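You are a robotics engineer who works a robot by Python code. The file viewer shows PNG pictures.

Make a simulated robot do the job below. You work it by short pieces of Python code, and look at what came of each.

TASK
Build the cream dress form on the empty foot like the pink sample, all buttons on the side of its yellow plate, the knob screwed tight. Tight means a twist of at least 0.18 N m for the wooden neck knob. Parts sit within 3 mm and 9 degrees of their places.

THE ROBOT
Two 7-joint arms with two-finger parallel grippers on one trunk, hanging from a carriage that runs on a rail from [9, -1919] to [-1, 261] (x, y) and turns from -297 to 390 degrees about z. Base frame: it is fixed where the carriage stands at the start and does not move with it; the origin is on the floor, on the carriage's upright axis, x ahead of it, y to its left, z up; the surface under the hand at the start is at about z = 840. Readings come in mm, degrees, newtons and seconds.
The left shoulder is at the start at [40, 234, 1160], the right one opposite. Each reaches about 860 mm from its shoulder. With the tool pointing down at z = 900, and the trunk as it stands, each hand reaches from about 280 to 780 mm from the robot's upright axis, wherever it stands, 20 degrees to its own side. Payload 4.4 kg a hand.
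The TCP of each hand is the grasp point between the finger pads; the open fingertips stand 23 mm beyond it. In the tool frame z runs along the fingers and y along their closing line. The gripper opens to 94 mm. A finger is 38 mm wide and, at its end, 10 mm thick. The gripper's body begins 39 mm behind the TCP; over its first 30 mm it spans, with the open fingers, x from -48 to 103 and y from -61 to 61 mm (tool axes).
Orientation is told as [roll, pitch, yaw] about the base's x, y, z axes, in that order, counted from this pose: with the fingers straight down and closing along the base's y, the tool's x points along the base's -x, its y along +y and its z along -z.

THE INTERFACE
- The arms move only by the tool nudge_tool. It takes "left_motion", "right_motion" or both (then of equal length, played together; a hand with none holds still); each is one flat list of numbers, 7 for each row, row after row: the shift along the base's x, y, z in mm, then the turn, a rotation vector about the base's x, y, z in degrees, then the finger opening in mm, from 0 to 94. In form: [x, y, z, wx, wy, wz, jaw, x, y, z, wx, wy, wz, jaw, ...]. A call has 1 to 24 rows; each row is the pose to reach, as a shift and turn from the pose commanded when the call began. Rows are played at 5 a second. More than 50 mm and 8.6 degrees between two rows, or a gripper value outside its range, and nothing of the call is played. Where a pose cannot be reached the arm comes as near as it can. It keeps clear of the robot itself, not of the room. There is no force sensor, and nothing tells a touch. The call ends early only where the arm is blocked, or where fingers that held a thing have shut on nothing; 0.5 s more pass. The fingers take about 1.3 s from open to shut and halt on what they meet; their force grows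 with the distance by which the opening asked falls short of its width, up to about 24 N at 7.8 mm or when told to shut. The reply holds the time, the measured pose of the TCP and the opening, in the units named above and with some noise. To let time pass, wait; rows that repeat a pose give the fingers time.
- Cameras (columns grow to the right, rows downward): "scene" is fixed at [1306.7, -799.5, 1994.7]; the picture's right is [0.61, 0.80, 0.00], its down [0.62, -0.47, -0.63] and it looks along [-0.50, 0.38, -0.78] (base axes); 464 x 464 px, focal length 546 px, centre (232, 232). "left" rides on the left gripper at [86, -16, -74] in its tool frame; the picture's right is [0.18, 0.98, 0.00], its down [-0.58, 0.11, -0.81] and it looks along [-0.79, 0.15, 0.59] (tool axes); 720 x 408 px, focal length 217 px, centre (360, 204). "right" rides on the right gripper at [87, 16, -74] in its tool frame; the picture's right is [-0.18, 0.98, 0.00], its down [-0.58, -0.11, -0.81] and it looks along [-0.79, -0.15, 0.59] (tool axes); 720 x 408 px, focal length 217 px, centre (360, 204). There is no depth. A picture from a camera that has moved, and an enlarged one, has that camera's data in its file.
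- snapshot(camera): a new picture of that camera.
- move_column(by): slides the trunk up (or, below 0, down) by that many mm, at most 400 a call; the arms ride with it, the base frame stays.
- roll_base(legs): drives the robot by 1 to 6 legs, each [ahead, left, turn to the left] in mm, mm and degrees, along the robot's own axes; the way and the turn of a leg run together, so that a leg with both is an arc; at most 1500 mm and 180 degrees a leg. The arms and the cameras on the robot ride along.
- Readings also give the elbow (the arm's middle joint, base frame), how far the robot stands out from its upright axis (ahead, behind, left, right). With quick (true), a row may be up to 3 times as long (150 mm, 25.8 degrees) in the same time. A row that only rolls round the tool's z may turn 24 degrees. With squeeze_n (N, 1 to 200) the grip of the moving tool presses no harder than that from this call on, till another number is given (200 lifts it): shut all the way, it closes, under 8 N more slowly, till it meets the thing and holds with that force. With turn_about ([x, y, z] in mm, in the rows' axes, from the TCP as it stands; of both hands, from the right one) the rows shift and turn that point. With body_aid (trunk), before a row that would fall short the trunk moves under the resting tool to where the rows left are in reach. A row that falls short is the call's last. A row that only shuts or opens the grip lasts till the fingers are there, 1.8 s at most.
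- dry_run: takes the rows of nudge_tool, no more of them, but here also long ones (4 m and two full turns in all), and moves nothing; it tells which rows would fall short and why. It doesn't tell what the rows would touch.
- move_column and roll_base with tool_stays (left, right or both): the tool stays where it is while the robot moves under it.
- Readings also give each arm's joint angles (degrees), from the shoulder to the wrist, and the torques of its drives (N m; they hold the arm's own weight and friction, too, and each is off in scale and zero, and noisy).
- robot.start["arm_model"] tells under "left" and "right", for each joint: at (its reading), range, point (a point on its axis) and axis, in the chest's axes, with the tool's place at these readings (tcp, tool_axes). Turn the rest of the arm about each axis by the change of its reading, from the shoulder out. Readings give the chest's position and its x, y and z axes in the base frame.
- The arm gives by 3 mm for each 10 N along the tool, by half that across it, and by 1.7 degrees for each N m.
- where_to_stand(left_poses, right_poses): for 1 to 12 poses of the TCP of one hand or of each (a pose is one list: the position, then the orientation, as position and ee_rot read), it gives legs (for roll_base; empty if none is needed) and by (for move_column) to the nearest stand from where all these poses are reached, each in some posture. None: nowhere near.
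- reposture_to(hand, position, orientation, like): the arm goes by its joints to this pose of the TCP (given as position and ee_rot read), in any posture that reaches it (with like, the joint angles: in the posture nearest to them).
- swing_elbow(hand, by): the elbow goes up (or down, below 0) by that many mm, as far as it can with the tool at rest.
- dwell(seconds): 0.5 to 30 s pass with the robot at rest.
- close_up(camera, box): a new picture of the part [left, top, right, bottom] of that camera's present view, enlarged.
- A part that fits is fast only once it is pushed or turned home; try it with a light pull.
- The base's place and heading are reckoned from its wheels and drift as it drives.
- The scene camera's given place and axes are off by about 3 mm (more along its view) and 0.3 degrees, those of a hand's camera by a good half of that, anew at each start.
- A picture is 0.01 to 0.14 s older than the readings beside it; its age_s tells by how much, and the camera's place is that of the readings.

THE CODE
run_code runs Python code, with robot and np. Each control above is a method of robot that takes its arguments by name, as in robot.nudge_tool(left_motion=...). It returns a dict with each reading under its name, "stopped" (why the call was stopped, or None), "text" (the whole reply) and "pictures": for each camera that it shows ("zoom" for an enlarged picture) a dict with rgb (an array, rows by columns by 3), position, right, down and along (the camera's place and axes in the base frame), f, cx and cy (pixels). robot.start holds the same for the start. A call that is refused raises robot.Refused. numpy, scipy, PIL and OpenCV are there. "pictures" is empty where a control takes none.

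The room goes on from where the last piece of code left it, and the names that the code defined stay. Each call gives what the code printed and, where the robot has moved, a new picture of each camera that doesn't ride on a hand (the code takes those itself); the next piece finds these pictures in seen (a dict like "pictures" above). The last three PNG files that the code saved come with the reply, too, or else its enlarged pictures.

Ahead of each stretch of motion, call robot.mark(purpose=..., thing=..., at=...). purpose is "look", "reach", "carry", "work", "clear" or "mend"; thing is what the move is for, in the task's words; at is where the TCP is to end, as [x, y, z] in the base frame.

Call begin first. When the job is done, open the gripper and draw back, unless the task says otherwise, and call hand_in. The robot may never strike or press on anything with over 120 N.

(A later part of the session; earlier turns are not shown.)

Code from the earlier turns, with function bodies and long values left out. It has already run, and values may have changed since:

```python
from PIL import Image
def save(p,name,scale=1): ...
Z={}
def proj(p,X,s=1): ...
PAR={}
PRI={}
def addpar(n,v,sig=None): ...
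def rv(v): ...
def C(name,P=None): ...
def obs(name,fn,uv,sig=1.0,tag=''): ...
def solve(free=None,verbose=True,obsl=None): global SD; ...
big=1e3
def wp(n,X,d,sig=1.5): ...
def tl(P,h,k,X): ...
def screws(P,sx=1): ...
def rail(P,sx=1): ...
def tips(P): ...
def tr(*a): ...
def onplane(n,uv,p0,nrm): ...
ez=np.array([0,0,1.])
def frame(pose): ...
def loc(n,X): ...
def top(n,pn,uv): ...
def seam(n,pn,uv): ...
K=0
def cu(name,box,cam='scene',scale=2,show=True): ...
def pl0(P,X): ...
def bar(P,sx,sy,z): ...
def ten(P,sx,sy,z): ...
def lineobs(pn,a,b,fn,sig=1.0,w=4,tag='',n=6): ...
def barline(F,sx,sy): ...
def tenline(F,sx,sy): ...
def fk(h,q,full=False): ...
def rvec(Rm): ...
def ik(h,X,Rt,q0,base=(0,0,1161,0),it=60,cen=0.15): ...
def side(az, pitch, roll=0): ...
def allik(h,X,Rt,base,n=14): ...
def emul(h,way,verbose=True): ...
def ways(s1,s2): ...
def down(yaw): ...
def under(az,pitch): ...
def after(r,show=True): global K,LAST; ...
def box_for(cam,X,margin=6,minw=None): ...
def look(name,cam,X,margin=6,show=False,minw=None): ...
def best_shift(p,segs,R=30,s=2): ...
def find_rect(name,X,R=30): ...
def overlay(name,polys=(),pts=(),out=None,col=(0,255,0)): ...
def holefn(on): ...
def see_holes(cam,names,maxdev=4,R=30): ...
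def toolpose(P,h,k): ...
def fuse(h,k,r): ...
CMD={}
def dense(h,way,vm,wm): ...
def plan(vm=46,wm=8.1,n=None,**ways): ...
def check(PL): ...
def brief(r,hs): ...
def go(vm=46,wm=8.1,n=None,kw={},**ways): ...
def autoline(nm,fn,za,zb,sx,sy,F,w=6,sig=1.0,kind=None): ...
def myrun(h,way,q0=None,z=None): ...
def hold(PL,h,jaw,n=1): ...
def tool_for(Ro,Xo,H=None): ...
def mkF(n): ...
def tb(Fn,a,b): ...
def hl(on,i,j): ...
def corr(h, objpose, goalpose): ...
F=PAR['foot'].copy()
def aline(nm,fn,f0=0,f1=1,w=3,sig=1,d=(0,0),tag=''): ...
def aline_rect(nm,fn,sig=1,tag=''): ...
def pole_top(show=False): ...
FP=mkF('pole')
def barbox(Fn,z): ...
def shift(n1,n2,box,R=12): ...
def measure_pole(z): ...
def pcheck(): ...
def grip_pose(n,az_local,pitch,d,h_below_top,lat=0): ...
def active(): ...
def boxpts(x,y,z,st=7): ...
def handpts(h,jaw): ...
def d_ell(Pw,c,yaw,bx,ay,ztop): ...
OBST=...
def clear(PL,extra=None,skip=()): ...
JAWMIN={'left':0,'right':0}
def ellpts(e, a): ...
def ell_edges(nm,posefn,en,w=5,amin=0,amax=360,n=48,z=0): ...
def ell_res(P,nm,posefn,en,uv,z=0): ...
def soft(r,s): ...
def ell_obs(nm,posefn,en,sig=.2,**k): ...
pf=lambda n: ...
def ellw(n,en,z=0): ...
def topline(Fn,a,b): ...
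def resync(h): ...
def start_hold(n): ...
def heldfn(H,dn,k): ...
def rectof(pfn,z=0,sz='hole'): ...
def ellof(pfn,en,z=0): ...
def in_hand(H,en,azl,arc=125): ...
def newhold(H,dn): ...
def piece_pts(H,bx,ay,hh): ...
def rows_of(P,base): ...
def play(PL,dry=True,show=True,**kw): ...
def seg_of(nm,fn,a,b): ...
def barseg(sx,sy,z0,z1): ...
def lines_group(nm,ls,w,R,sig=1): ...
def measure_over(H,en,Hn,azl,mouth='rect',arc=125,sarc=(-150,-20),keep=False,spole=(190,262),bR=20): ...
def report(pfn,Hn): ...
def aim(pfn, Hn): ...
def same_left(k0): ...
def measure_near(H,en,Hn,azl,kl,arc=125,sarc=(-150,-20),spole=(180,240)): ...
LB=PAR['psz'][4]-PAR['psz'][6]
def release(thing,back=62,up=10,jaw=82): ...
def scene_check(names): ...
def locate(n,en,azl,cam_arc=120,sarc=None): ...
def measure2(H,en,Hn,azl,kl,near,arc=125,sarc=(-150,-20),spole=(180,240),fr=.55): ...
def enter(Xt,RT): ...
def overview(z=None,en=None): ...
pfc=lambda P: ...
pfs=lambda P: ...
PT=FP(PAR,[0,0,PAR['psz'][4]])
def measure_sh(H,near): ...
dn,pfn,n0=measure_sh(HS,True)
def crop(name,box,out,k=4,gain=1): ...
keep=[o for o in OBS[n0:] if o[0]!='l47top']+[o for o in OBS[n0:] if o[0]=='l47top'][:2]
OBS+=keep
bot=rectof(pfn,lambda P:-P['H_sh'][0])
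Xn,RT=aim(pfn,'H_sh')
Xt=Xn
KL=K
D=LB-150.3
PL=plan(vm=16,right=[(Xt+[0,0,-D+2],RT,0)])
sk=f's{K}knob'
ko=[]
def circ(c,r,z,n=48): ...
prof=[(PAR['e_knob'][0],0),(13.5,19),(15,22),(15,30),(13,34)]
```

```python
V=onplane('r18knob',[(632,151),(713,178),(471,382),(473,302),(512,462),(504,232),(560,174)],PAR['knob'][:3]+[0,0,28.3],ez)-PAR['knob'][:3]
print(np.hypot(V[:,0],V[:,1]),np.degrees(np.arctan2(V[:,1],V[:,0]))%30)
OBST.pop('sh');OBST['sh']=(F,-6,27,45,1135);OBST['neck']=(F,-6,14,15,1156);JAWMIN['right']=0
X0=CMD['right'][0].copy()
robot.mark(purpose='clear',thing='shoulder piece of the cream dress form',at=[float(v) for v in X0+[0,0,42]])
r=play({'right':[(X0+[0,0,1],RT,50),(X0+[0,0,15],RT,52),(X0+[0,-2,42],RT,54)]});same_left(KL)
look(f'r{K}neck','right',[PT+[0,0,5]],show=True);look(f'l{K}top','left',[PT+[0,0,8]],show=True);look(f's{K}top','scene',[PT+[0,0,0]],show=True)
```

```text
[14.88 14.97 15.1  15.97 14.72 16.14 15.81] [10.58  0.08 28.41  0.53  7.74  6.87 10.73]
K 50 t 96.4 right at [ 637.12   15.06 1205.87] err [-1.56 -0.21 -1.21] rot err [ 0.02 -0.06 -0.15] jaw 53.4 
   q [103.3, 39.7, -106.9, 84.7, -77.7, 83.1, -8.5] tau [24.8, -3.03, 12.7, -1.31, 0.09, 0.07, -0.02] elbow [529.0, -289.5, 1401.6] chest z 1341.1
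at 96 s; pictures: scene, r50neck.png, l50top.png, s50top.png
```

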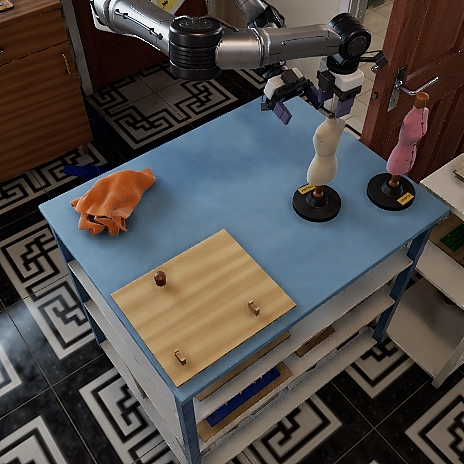

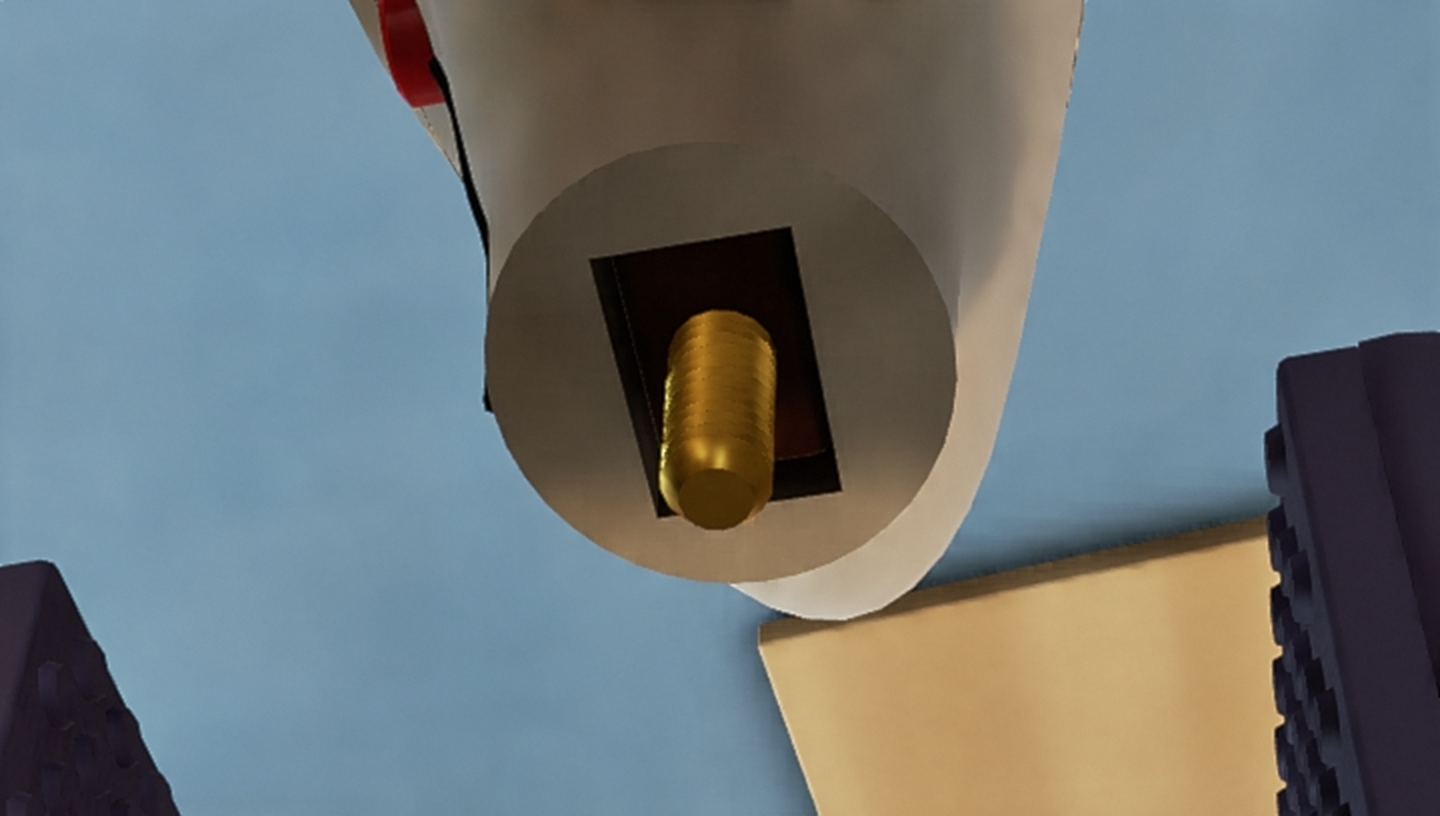

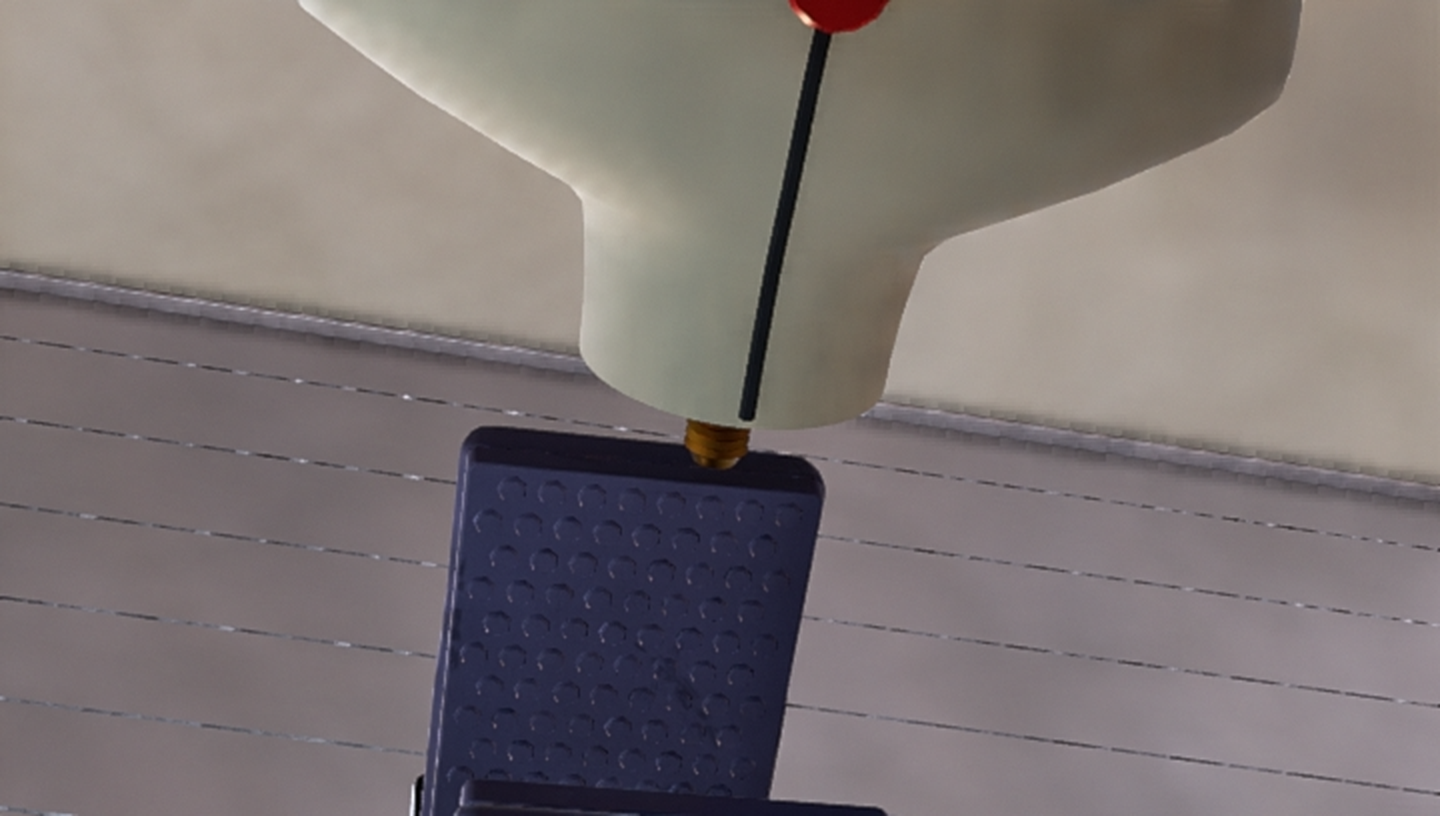

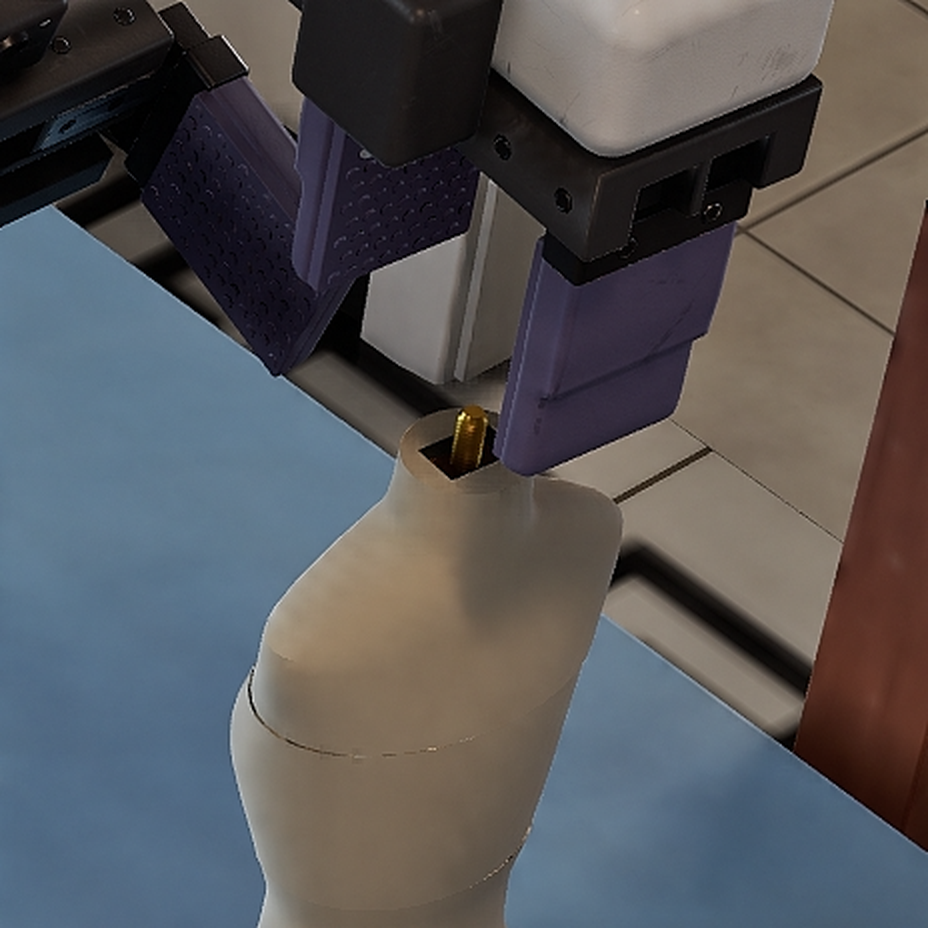

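```python
addpar('neck',list(PT+[0,0,3.5])+[174.5,0,0],[big]*4+[.2,.2]);n0=len(OBS)
q,d,dev=find_rect('r50neck',holefn('neck')(PAR),30)
obs('r50neck',holefn('neck'),q if dev<3 else [(791,226),(843,491),(657,518),(589,259)],1,'neck');print(q,dev)
stud=lambda P:FP(P,[0,0,P['psz'][7]])
obs('r50neck',stud,(715,499),2,'stud');obs('s50top',stud,(474,412),1.5,'stud');obs('s50top',lambda P:holefn('neck')(P)[[2,1]],[(416,450),(452,479)],1,'neck')
obs('s50top',lambda P:tl(P,'right',50,screws(P,-1)[[2,3]]),[(503,147),(563,199.5)],1,'scr')
solve(['neck',('n','right',K)],True,OBS[n0:]);print(PAR['neck'],PAR['neck'][:3]-PT,stud(PAR),'tool-cmd',toolpose(PAR,'right',K)[1]-CMD['right'][0]);del OBS[n0:]
Gk=PAR['knob'][:3]+[0,0,29];Rk=side(170,90)
PL=plan(right=[(CMD['right'][0]+[-2,-70,3],side(95,90),56),([604,-400,1010],side(155,90)),(Gk+[0,0,42],Rk)]);m=clear(PL);q=myrun('right',PL['right'])
S=stud(PAR)+[0,0,29]
print(check({'right':PL['right'][2::3]+[(Gk,Rk,56),(Gk+[0,0,50],Rk,56),((Gk+S)/2+[0,0,80],side(205,90),30),(S+[0,0,15],side(238,90),30)]+[(S,side(a,90),30) for a in (238,180,120,60,0,-50,-88)]}))
assert m>=10
robot.mark(purpose='reach',thing='wooden neck knob',at=[float(v) for v in Gk])
r=play(PL)
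look(f'r{K}knob','right',[PAR['knob'][:3],Gk],25);overlay(f'r{K}knob',[circ(PAR['knob'],12.95,0)]);look(f's{K}knob','scene',[Gk]);overlay(f's{K}knob',[circ(PAR['knob'],12.95,0)]);overview()
```

```text
[[790.74 226.66]
 [841.98 490.33]
 [658.4  522.8 ]
 [589.13 259.49]] 4.321983626882421
r50neck neck rms px 0.71 | r50neck stud rms px 0.58 | s50top stud rms px 2.53 | s50top neck rms px 0.9 | s50top scr rms px 0.45 | 
[ 636.35   17.79 1155.38  174.46   -0.07    0.01] [0.08 0.11 3.69] [ 636.27   17.66 1165.68] tool-cmd [-1.56 -0.27 -0.27]
rows 15 clearances {('right', 'pole'): (27, 0), ('right', 'knob'): (20, 14), ('right', 'neck'): (32, 0)}
   [ 635.  -95. 1206.] [ 104.   57. -105.   98.  -83.   86.  -28.] m 29 e 0 elb [ 513. -398. 1389.] wr [ 635.  -95. 1368.]
   [ 624. -216. 1156.] [  98.   74. -104.  107.  -90.   84.  -55.] m 31 e 0 elb [ 463. -499. 1352.] wr [ 624. -216. 1318.]
   [ 612. -322. 1077.] [  86.   87. -103.  108.  -95.   74.  -85.] m 36 e 0 elb [ 406. -560. 1331.] wr [ 612. -322. 1239.]
   [ 602. -421.  989.] [  72.   92. -105.   99.  -95.   58. -117.] m 42 e 0 elb [ 378. -581. 1328.] wr [ 602. -421. 1151.]
   [ 597. -478.  919.] [  59.   89. -105.   88.  -89.   44. -138.] m 34 e 0 elb [ 389. -572. 1315.] wr [ 597. -478. 1081.]
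every row is in reach
K 51 t 99.8 right at [ 596.38 -477.43  917.15] err [-1.03  0.24 -1.52] rot err [0.24 0.21 0.12] jaw 56.4 
   q [78.3, 88.6, -125.1, 88.3, -88.2, 43.3, -138.1] tau [7.21, 2.28, 9.46, -0.18, -0.03, 0.1, 0.06] elbow [391.8, -571.1, 1315.4] chest z 1341.1
at 100 s; pictures: scene, r51knob.png, s51knob.png, s51.png
```

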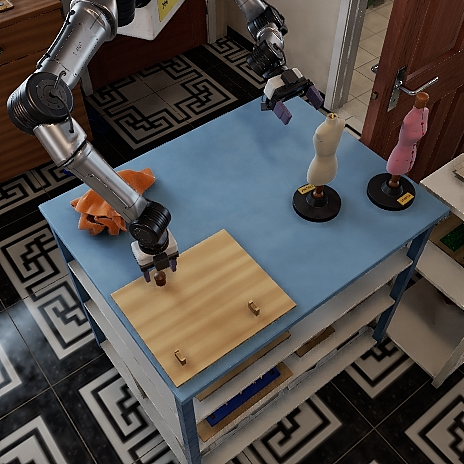

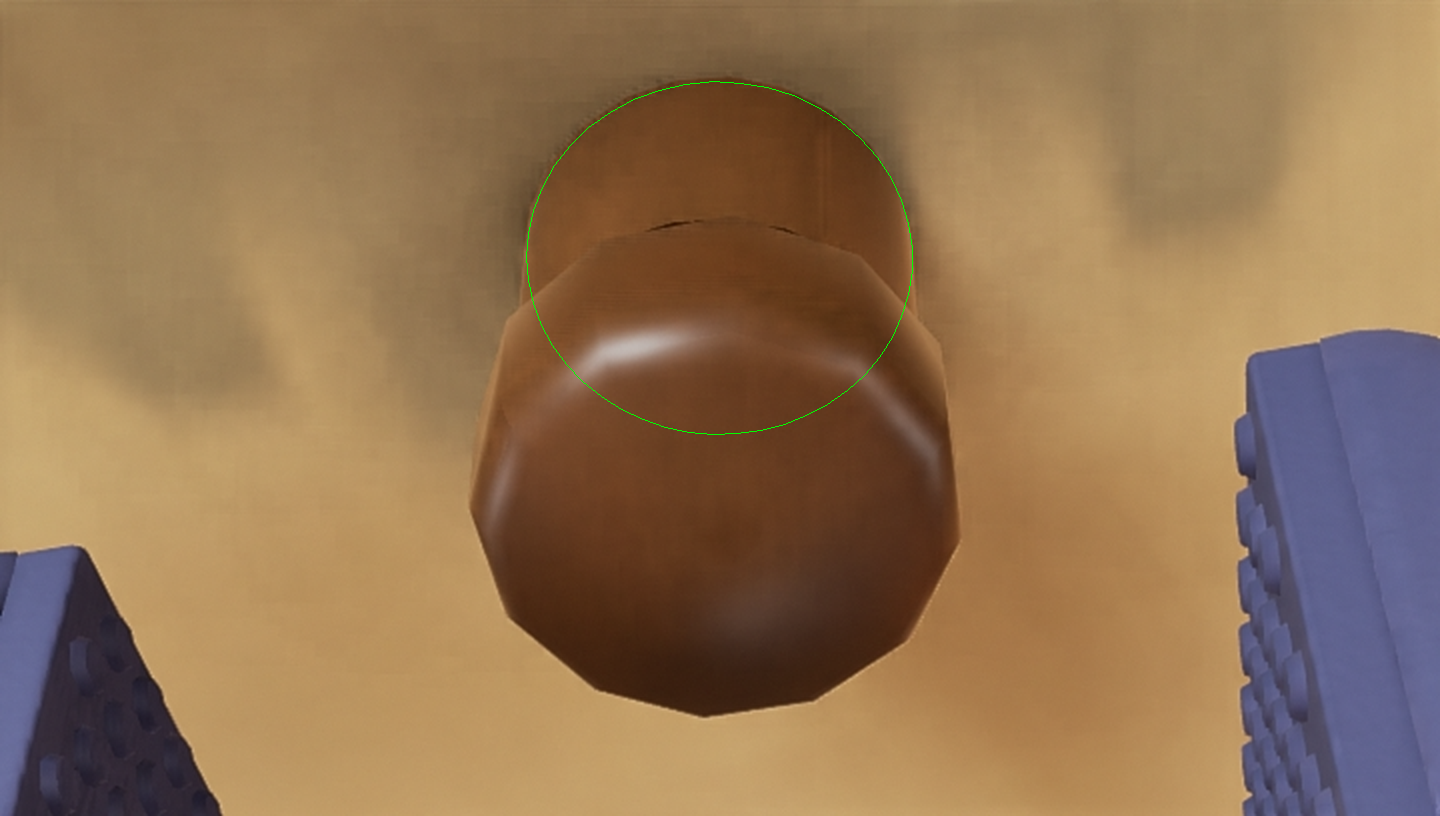

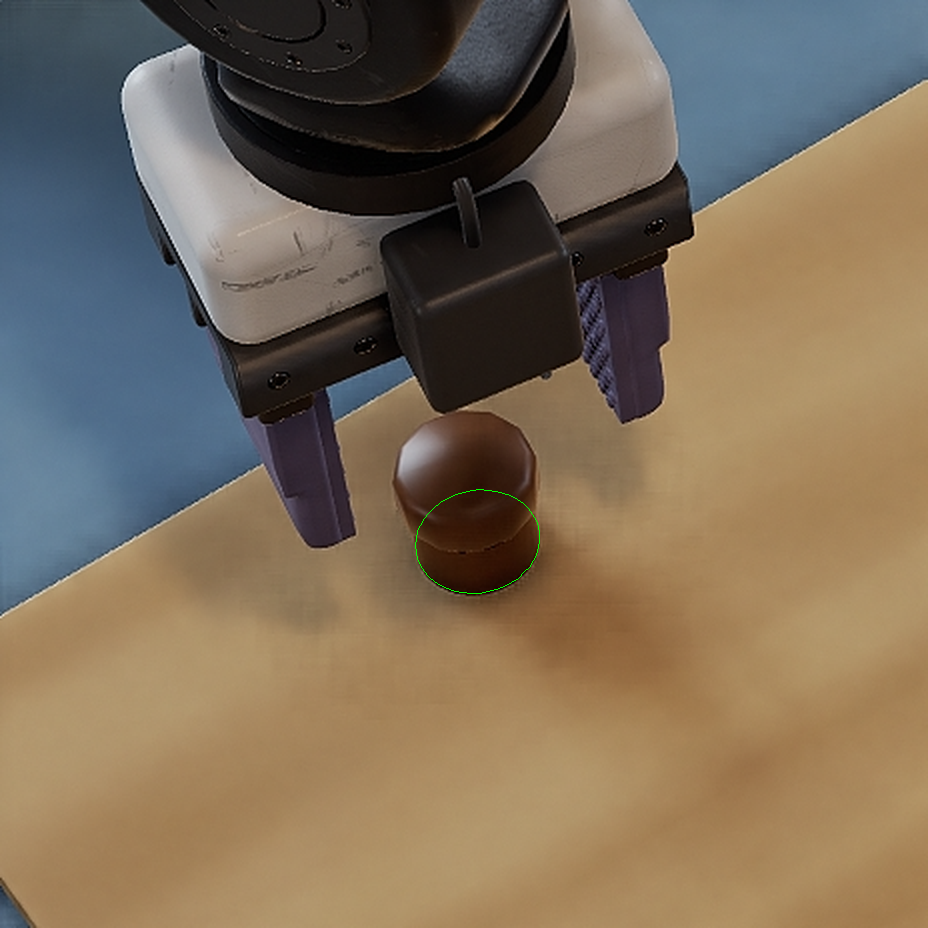

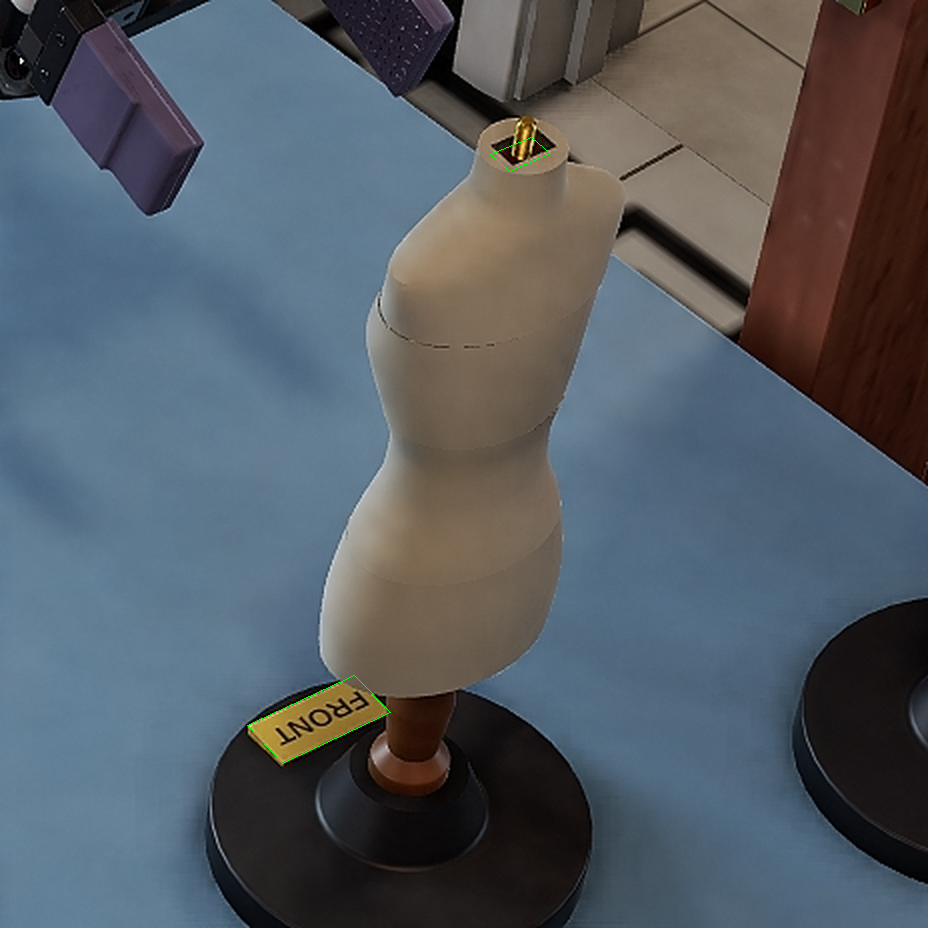

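```python
low=[(506,320),(604,239),(735,216),(859,255),(940,346)];up=[(469,503),(508,616),(597,690),(705,717),(815,701),(907,642),(960,540)]
for uv,z in [(low,18),(up,28)]:
    V=onplane('r51knob',uv,PAR['knob'][:3]+[0,0,z],ez)-PAR['knob'][:3];print(np.hypot(V[:,0],V[:,1]),np.degrees(np.arctan2(V[:,1],V[:,0])))
addpar('kg',[15,18,15,28],[1,3,1,3]);PRI['knob'][1][3]=30;PAR['knob'][3]=4
def kv(P,pfn,ring,idx):
    r_,z=P['kg'][2*ring:2*ring+2];a=np.radians(30*np.array(idx));Rr,c=pfn(P);return c+np.c_[r_*np.cos(a),r_*np.sin(a),z+0*a]@Rr.T
def kobs(nm,pfn,ring,uv,sig=1.5):
    q=proj(C(nm),kv(PAR,pfn,ring,range(12)),2);idx=[int(np.linalg.norm(q-u,axis=1).argmin()) for u in np.array(uv)];print(idx)
    obs(nm,lambda P:kv(P,pfn,ring,idx),uv,sig,f'ring{ring}')
n0=len(OBS);pk=pf('knob')
kobs('r51knob',pk,0,low);kobs('r51knob',pk,1,up)
uv=ell_obs('r51knob',pk,'e_knob',amin=90,amax=235,n=24,w=4);uv2=ell_obs('s51knob',pk,'e_knob',amin=-110,amax=50,n=20,w=2.5,sig=.25)
obs('s51knob',lambda P:tl(P,'right',51,screws(P,-1)[[0,1,3]]),[(279.5,380),(365.5,345),(656.5,227)],1,'scr')
OBS+=[ko[0],ko[2],ko[3]]
solve(['knob','kg','e_knob',('n','right',K)],True,OBS[n0:]);print(PAR['knob'],PAR['kg'],PAR['e_knob'],SD,'tool-cmd',toolpose(PAR,'right',K)[1]-CMD['right'][0])
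for nm,u in [('r51knob',uv),('s51knob',uv2),('r18knob',[])]: overlay(nm,[circ(PAR['knob'],PAR['e_knob'][0],0),kv(PAR,pk,0,range(12)),kv(PAR,pk,1,range(12))],u)
```

```text
[15.07 14.83 14.71 14.72 14.75] [-142.68 -173.97  155.58  125.39   94.16]
[15.05 14.56 14.49 14.45 14.42 14.35 14.51] [-119.67  -85.89  -53.99  -24.79    4.33   34.4    67.84]
[7, 6, 5, 4, 3]
[8, 9, 10, 11, 0, 1, 2]
r51knob ring0 rms px 1.21 | r51knob ring1 rms px 4.71 | None ell r51knob rms px 0.02 | None ell s51knob rms px 0.07 | s51knob scr rms px 0.3 | None r18knob rms px 0.2 | None Rknob rms px 0.25 | None round rms px 0.0 | 
[ 597.5  -477.86  847.56    5.18   -0.     -0.  ] [15.03 19.03 14.79 27.93] [12.97 12.97 12.98 -0.  ] {'knob': array([0.06, 0.06, 0.11, 0.13, 0.01, 0.01]), 'kg': array([0.06, 0.21, 0.05, 0.2 ]), 'e_knob': array([0.07, 0.07, 0.07, 0.01]), ('n', 'right', 51): array([0.05, 0.06, 0.06, 0.08, 0.07, 0.17])} tool-cmd [-0.81  0.19 -1.17]
at 100 s; pictures: r51knob.png, s51knob.png, r18knob.png
```

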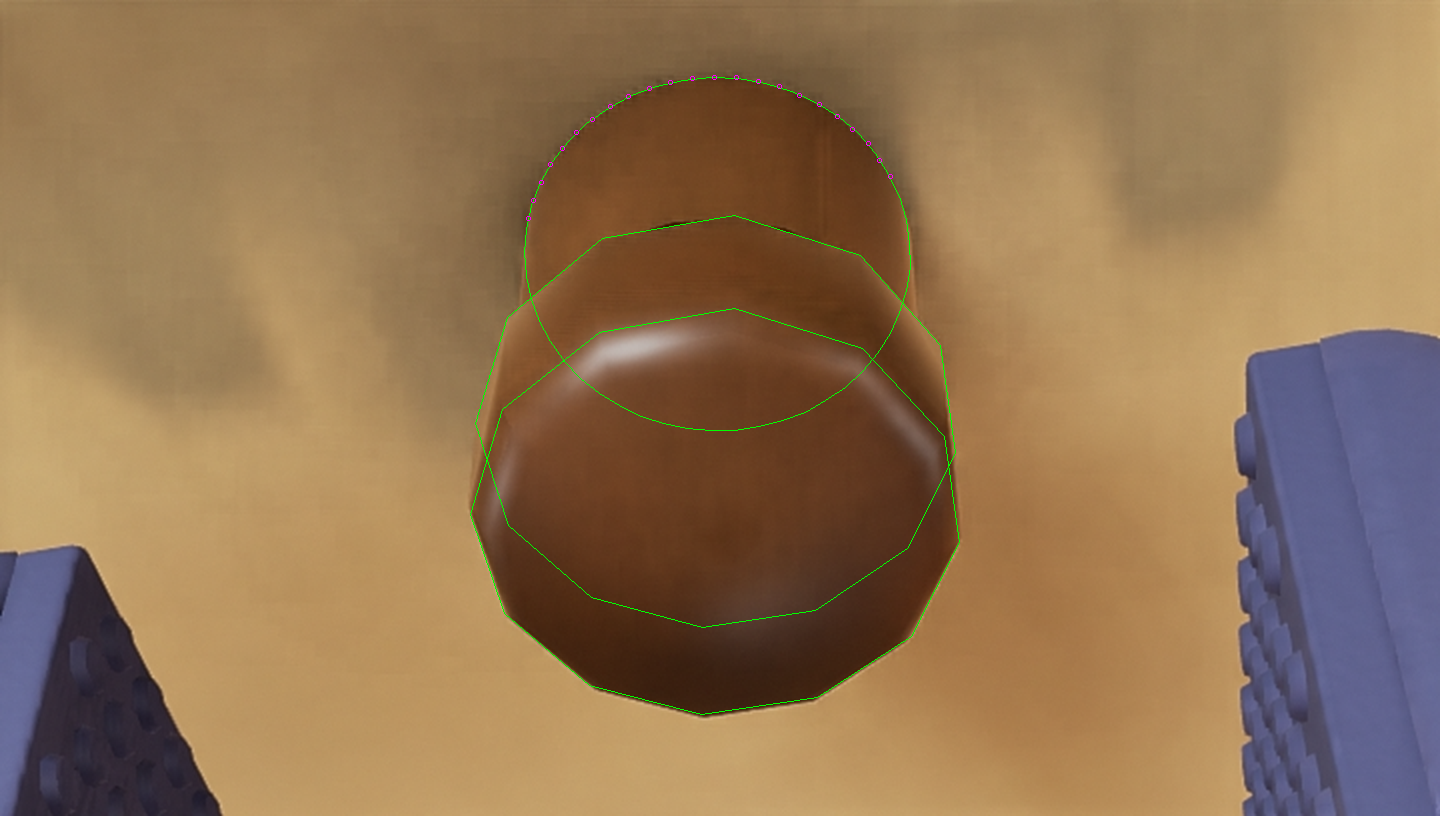

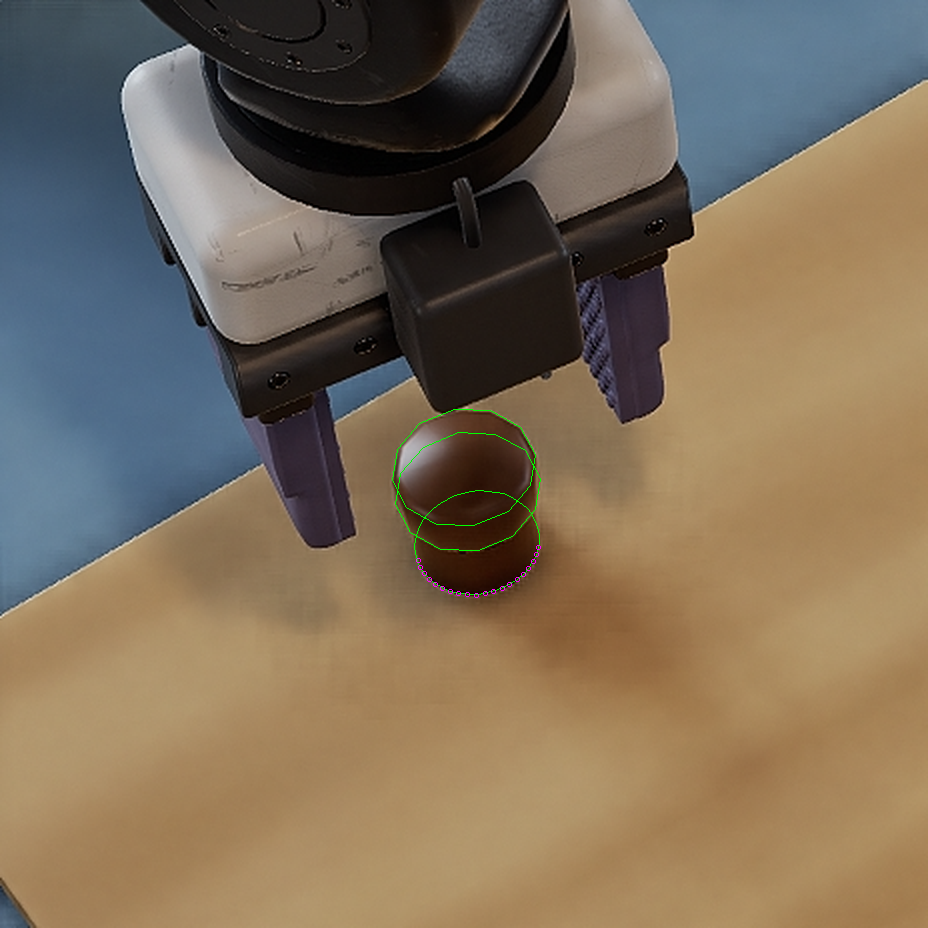

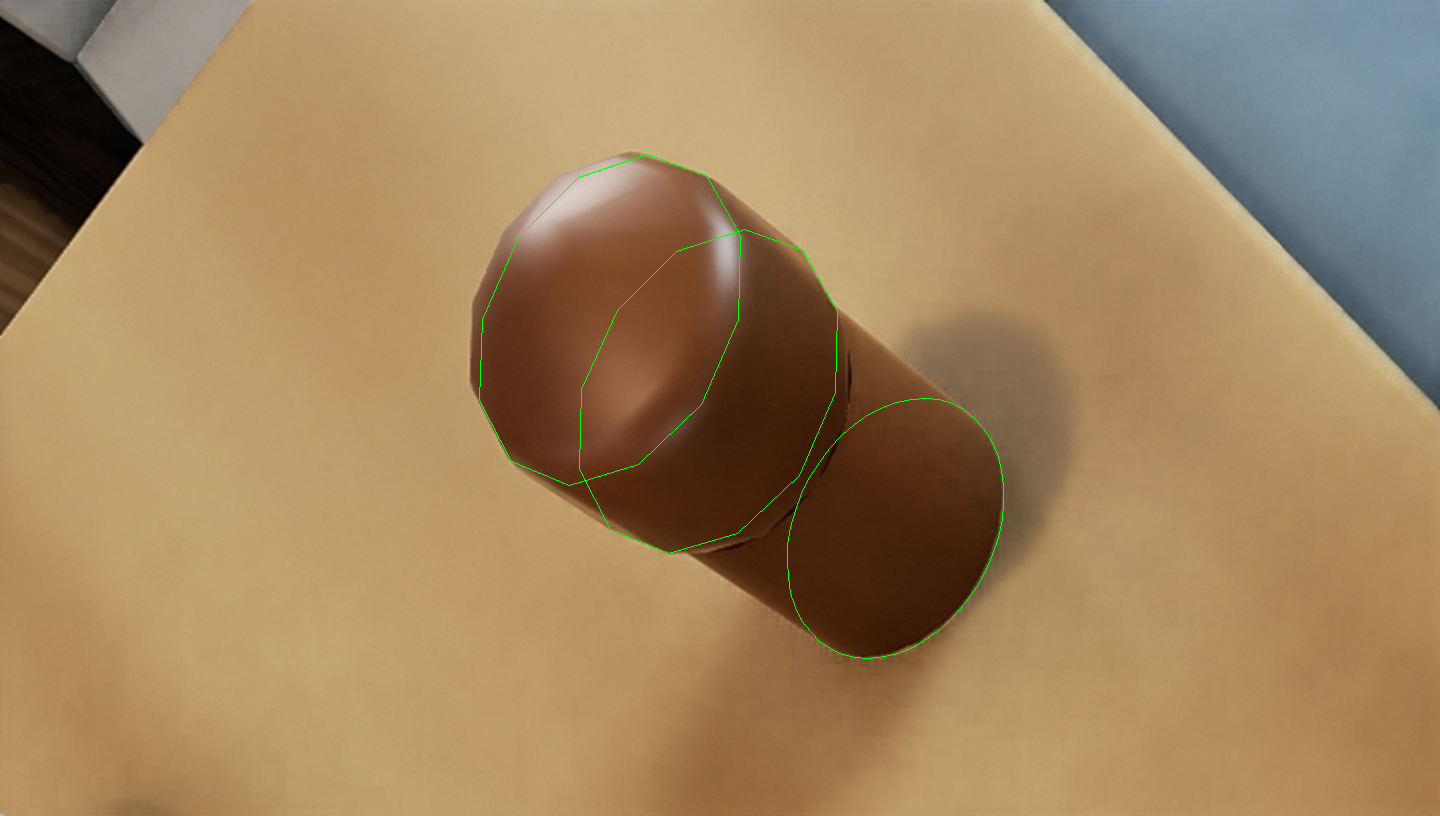

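```python
print(PAR['knob'],PAR['kg'],PAR['neck'],stud(PAR))
kf=lambda P:frame(P['knob'])
look('kn51b','right',kv(PAR,kf,0,range(12)),margin=25);overlay('kn51b',[kv(PAR,kf,i,range(12)) for i in range(len(PAR['kg'])//2)])
save(robot.snapshot(camera='left')['pictures']['left'],'l.png',2)
save(robot.snapshot(camera='scene')['pictures']['scene'],'s.png',2)
```

```text
[ 597.5  -477.86  847.56    5.18   -0.     -0.  ] [15.03 19.03 14.79 27.93] [ 636.35   17.79 1155.38  174.46   -0.07    0.01] [ 636.27   17.66 1165.68]
at 100 s; pictures: kn51b.png, l.png, s.png
```

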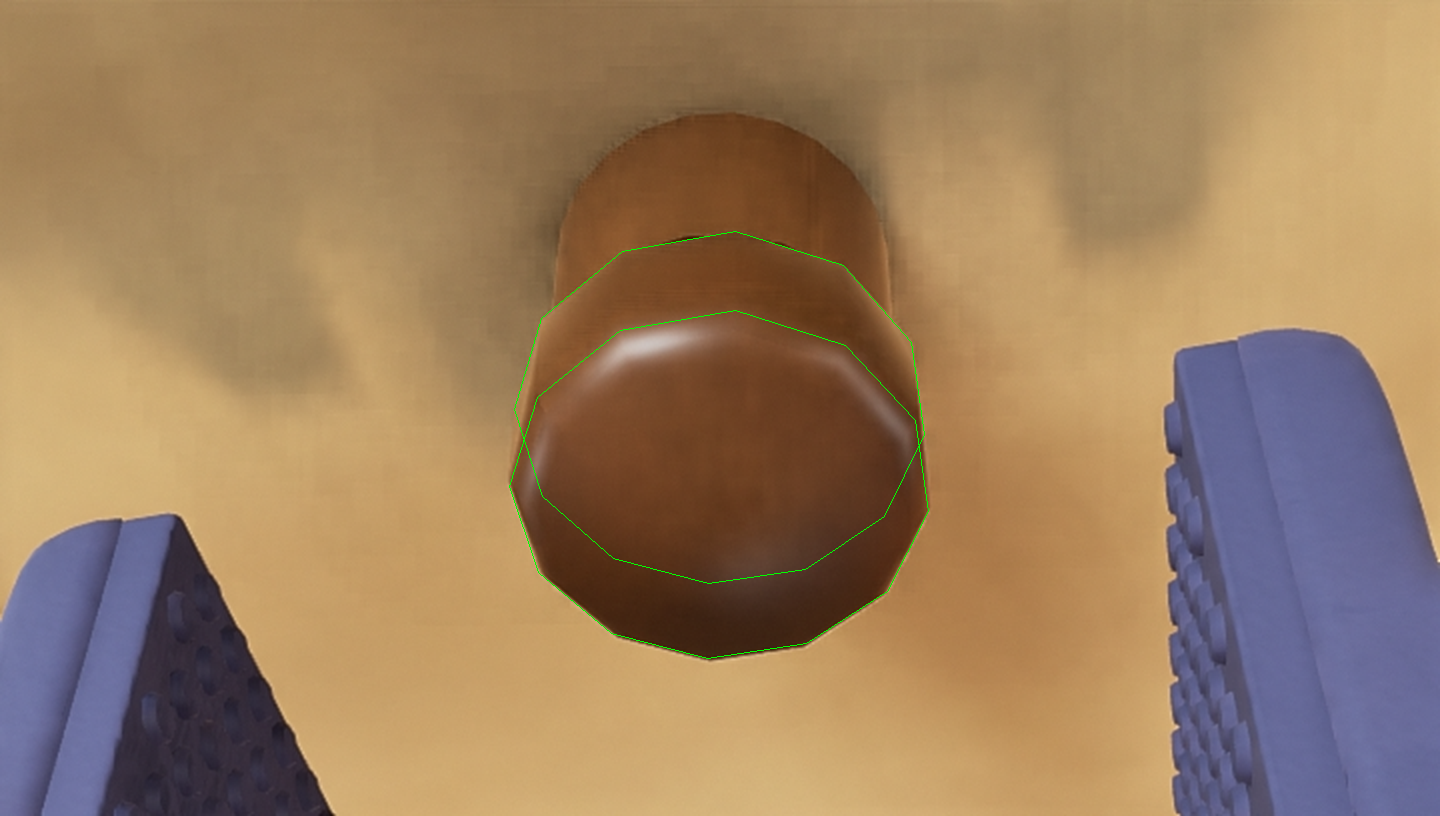

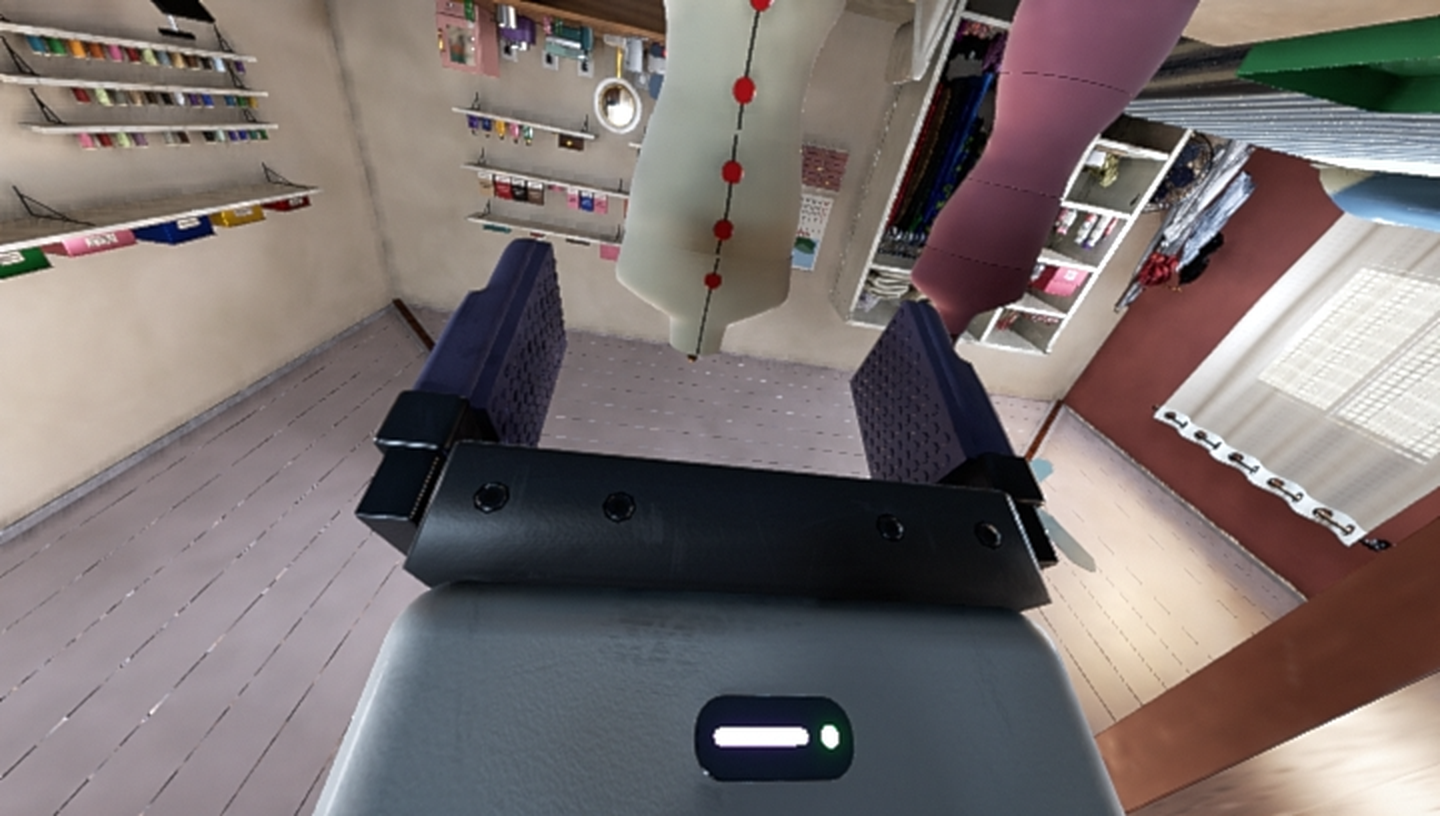

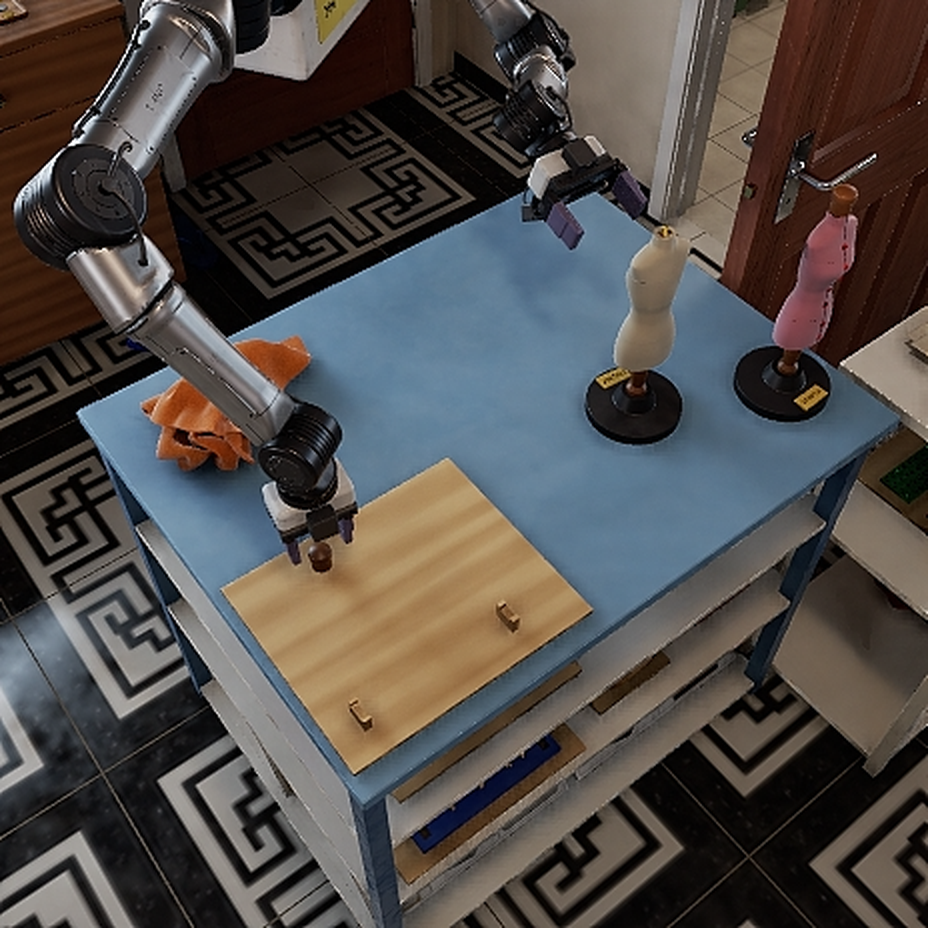

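```python
resync('right')
Gk=PAR['knob'][:3]+[0,0,29];Rk=side(170,90)
robot.mark(purpose='reach',thing='wooden neck knob',at=[float(v) for v in Gk])
PL=plan(vm=22,right=[(Gk,Rk,46.)]);hold(PL,'right',0.)
r=play(PL)
Rt,t=toolpose(PAR,'right',K);print(t-Gk,rvec(Rt@Rk.T))
look(f'kn{K}','right',kv(PAR,kf,0,range(12)),margin=35);overlay(f'kn{K}',[kv(PAR,kf,i,range(12)) for i in range(2)]+[circ(PAR['knob'][:2],13,PAR['knob'][2])])
```

```text
K 52 t 101.1 right at [ 597.15 -477.39  876.12] err [-0.35  0.47 -0.43] rot err [-0.07 -0.2   0.05] jaw 28.3 
   q [72.6, 82.9, -127.3, 83.0, -84.2, 35.5, -138.9] tau [7.23, 4.21, 7.86, -0.16, 0.01, -0.04, -0.05] elbow [415.8, -549.3, 1302.0] chest z 1341.1
[-0.35  0.47 -0.43] [-0.07 -0.2   0.05]
Traceback (most recent call last):
  File "code77", line 7, in <module>
    look(f'kn{K}','right',kv(PAR,kf,0,range(12)),margin=35);overlay(f'kn{K}',[kv(PAR,kf,i,range(12)) for i in range(2)]+[circ(PAR['knob'][:2],13,PAR['knob'][2])])
                                                                                                                         ~~~~^^^^^^^^^^^^^^^^^^^^^^^^^^^^^^^^^^^
  File "code71", line 12, in circ
    def circ(c,r,z,n=48): a=np.linspace(0,2*np.pi,n);return np.array(c[:3])+np.c_[r*np.cos(a),r*np.sin(a),z+0*a]
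                                                            ~~~~~~~~~~~~~~~^~~~~~~~~~~~~~~~~~~~~~~~~~~~~~~~~~~~~
ValueError: operands could not be broadcast together with shapes (2,) (48,3)
at 101 s; pictures: scene, 464_zoom.png
```

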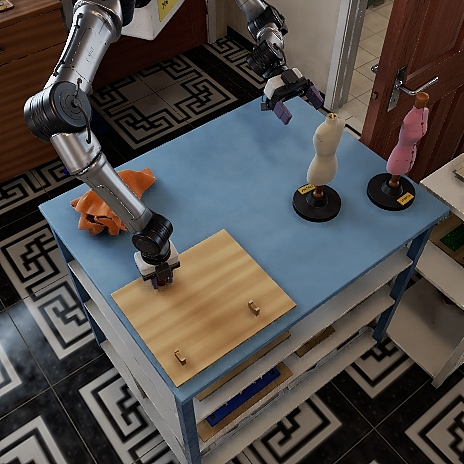

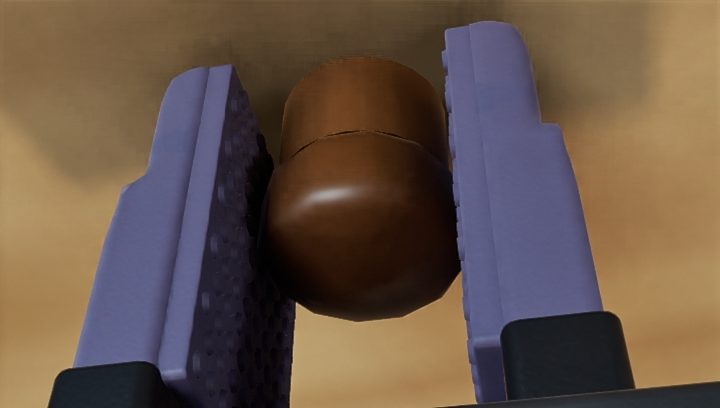

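```python
def kpolys(pfn):
    Rr,c=pfn(PAR);a=np.linspace(0,2*np.pi,48)
    return [kv(PAR,pfn,i,range(12)) for i in range(2)]+[c+np.c_[13*np.cos(a),13*np.sin(a),0*a]@Rr.T]
look(f'kn{K}','right',np.vstack(kpolys(kf)),margin=8);overlay(f'kn{K}',kpolys(kf))
HOLD=start_hold('knob');print(HOLD)
```

```text
(array([[-0.97,  0.26, -0.  ],
       [ 0.26,  0.97, -0.  ],
       [ 0.  , -0.  , -1.  ]]), array([-0.32, -0.38, 28.57]))
at 101 s; pictures: kn52.png
```

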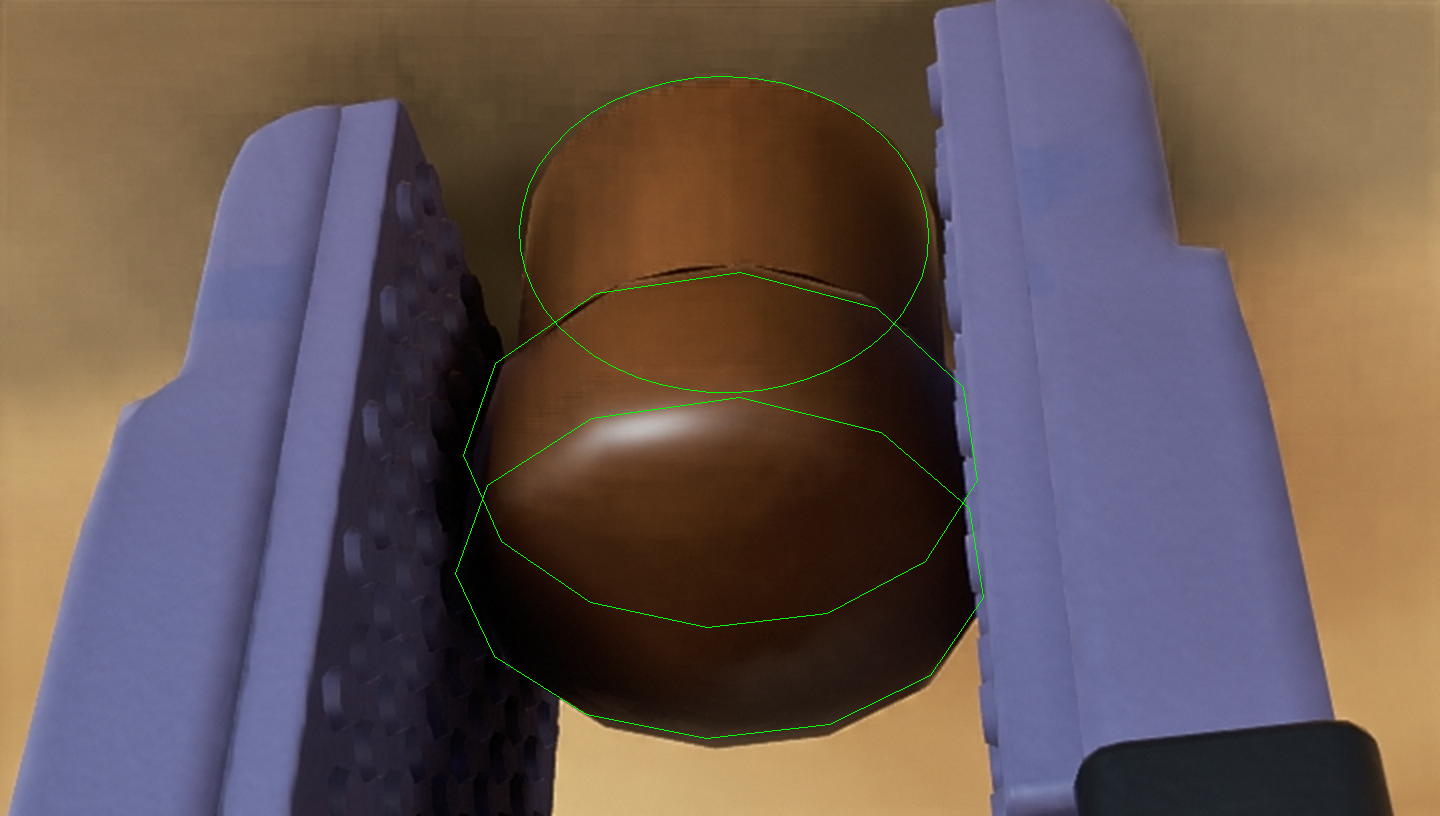

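```python
print(OBST.keys(),JAWMIN)
ST=stud(PAR)
JAWMIN['right']=28
H0=ST+[0,0,29+14]
PL=plan(right=[(Gk+[0,4,60],side(172,90),0.),(np.array([620,-200,1185.]),side(210,90),0.),(H0+[1.2,-35,16],side(234,90),0.),(H0+[1.2,0,0],side(238,90),0.)])
a=np.linspace(0,6.28,12);KX=np.c_[13*np.cos(a),13*np.sin(a),29+0*a]
clear(PL,KX,skip=('knob',));print(check(PL))
for p in PL['right']: print(p[0].round(0),end=' ')
myrun('right',PL['right'])
```

```text
dict_keys(['pole', 'foot', 'boss', 'sample', 'hip', 'waist', 'chest', 'knob', 'cloth', 'rest1', 'rest2', 'door', 'sh', 'neck']) {'left': 0, 'right': 0}
rows 17 clearances {('right', 'pole'): (14, 16), ('right', 'neck'): (24, 16), ('right', 'table'): (18, 0)}
every row is in reach
[ 597. -477.  898.] [ 598. -473.  941.] [ 598. -460.  982.] [ 600. -437. 1019.] [ 602. -409. 1052.] [ 605. -377. 1081.] [ 608. -343. 1108.] [ 611. -308. 1132.] [ 614. -270. 1153.] [ 617. -232. 1172.] [ 621. -191. 1188.] [ 626. -150. 1201.] [ 631. -109. 1212.] [ 635.  -67. 1221.] [ 637.  -24. 1225.] [ 637.    5. 1217.] [ 637.   18. 1209.]    [ 598. -460.  982.] [  73.   95. -108.   97.  -93.   55. -142.] m 30 e 0 elb [ 365. -590. 1332.] wr [ 598. -460. 1144.]
   [ 605. -377. 1081.] [  75.   94.  -92.  108.  -94.   73. -143.] m 29 e 0 elb [ 372. -586. 1338.] wr [ 605. -377. 1243.]
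   [ 614. -270. 1153.] [  80.   83.  -83.  110.  -92.   87. -141.] m 28 e 0 elb [ 428. -539. 1331.] wr [ 614. -270. 1315.]
   [ 626. -150. 1201.] [  87.   66.  -83.  104.  -90.   95. -145.] m 20 e 0 elb [ 494. -449. 1335.] wr [ 626. -151. 1363.]
   [ 637.  -24. 1225.] [  93.   47.  -87.   90.  -88.   95. -156.] m 16 e 0 elb [ 533. -332. 1357.] wr [ 638.  -24. 1387.]
   [ 637.   18. 1209.] [  93.   41.  -90.   85.  -88.   92. -161.] m 11 e 0 elb [ 537. -293. 1358.] wr [ 638.   18. 1371.]
at 101 s; pictures: scene
```

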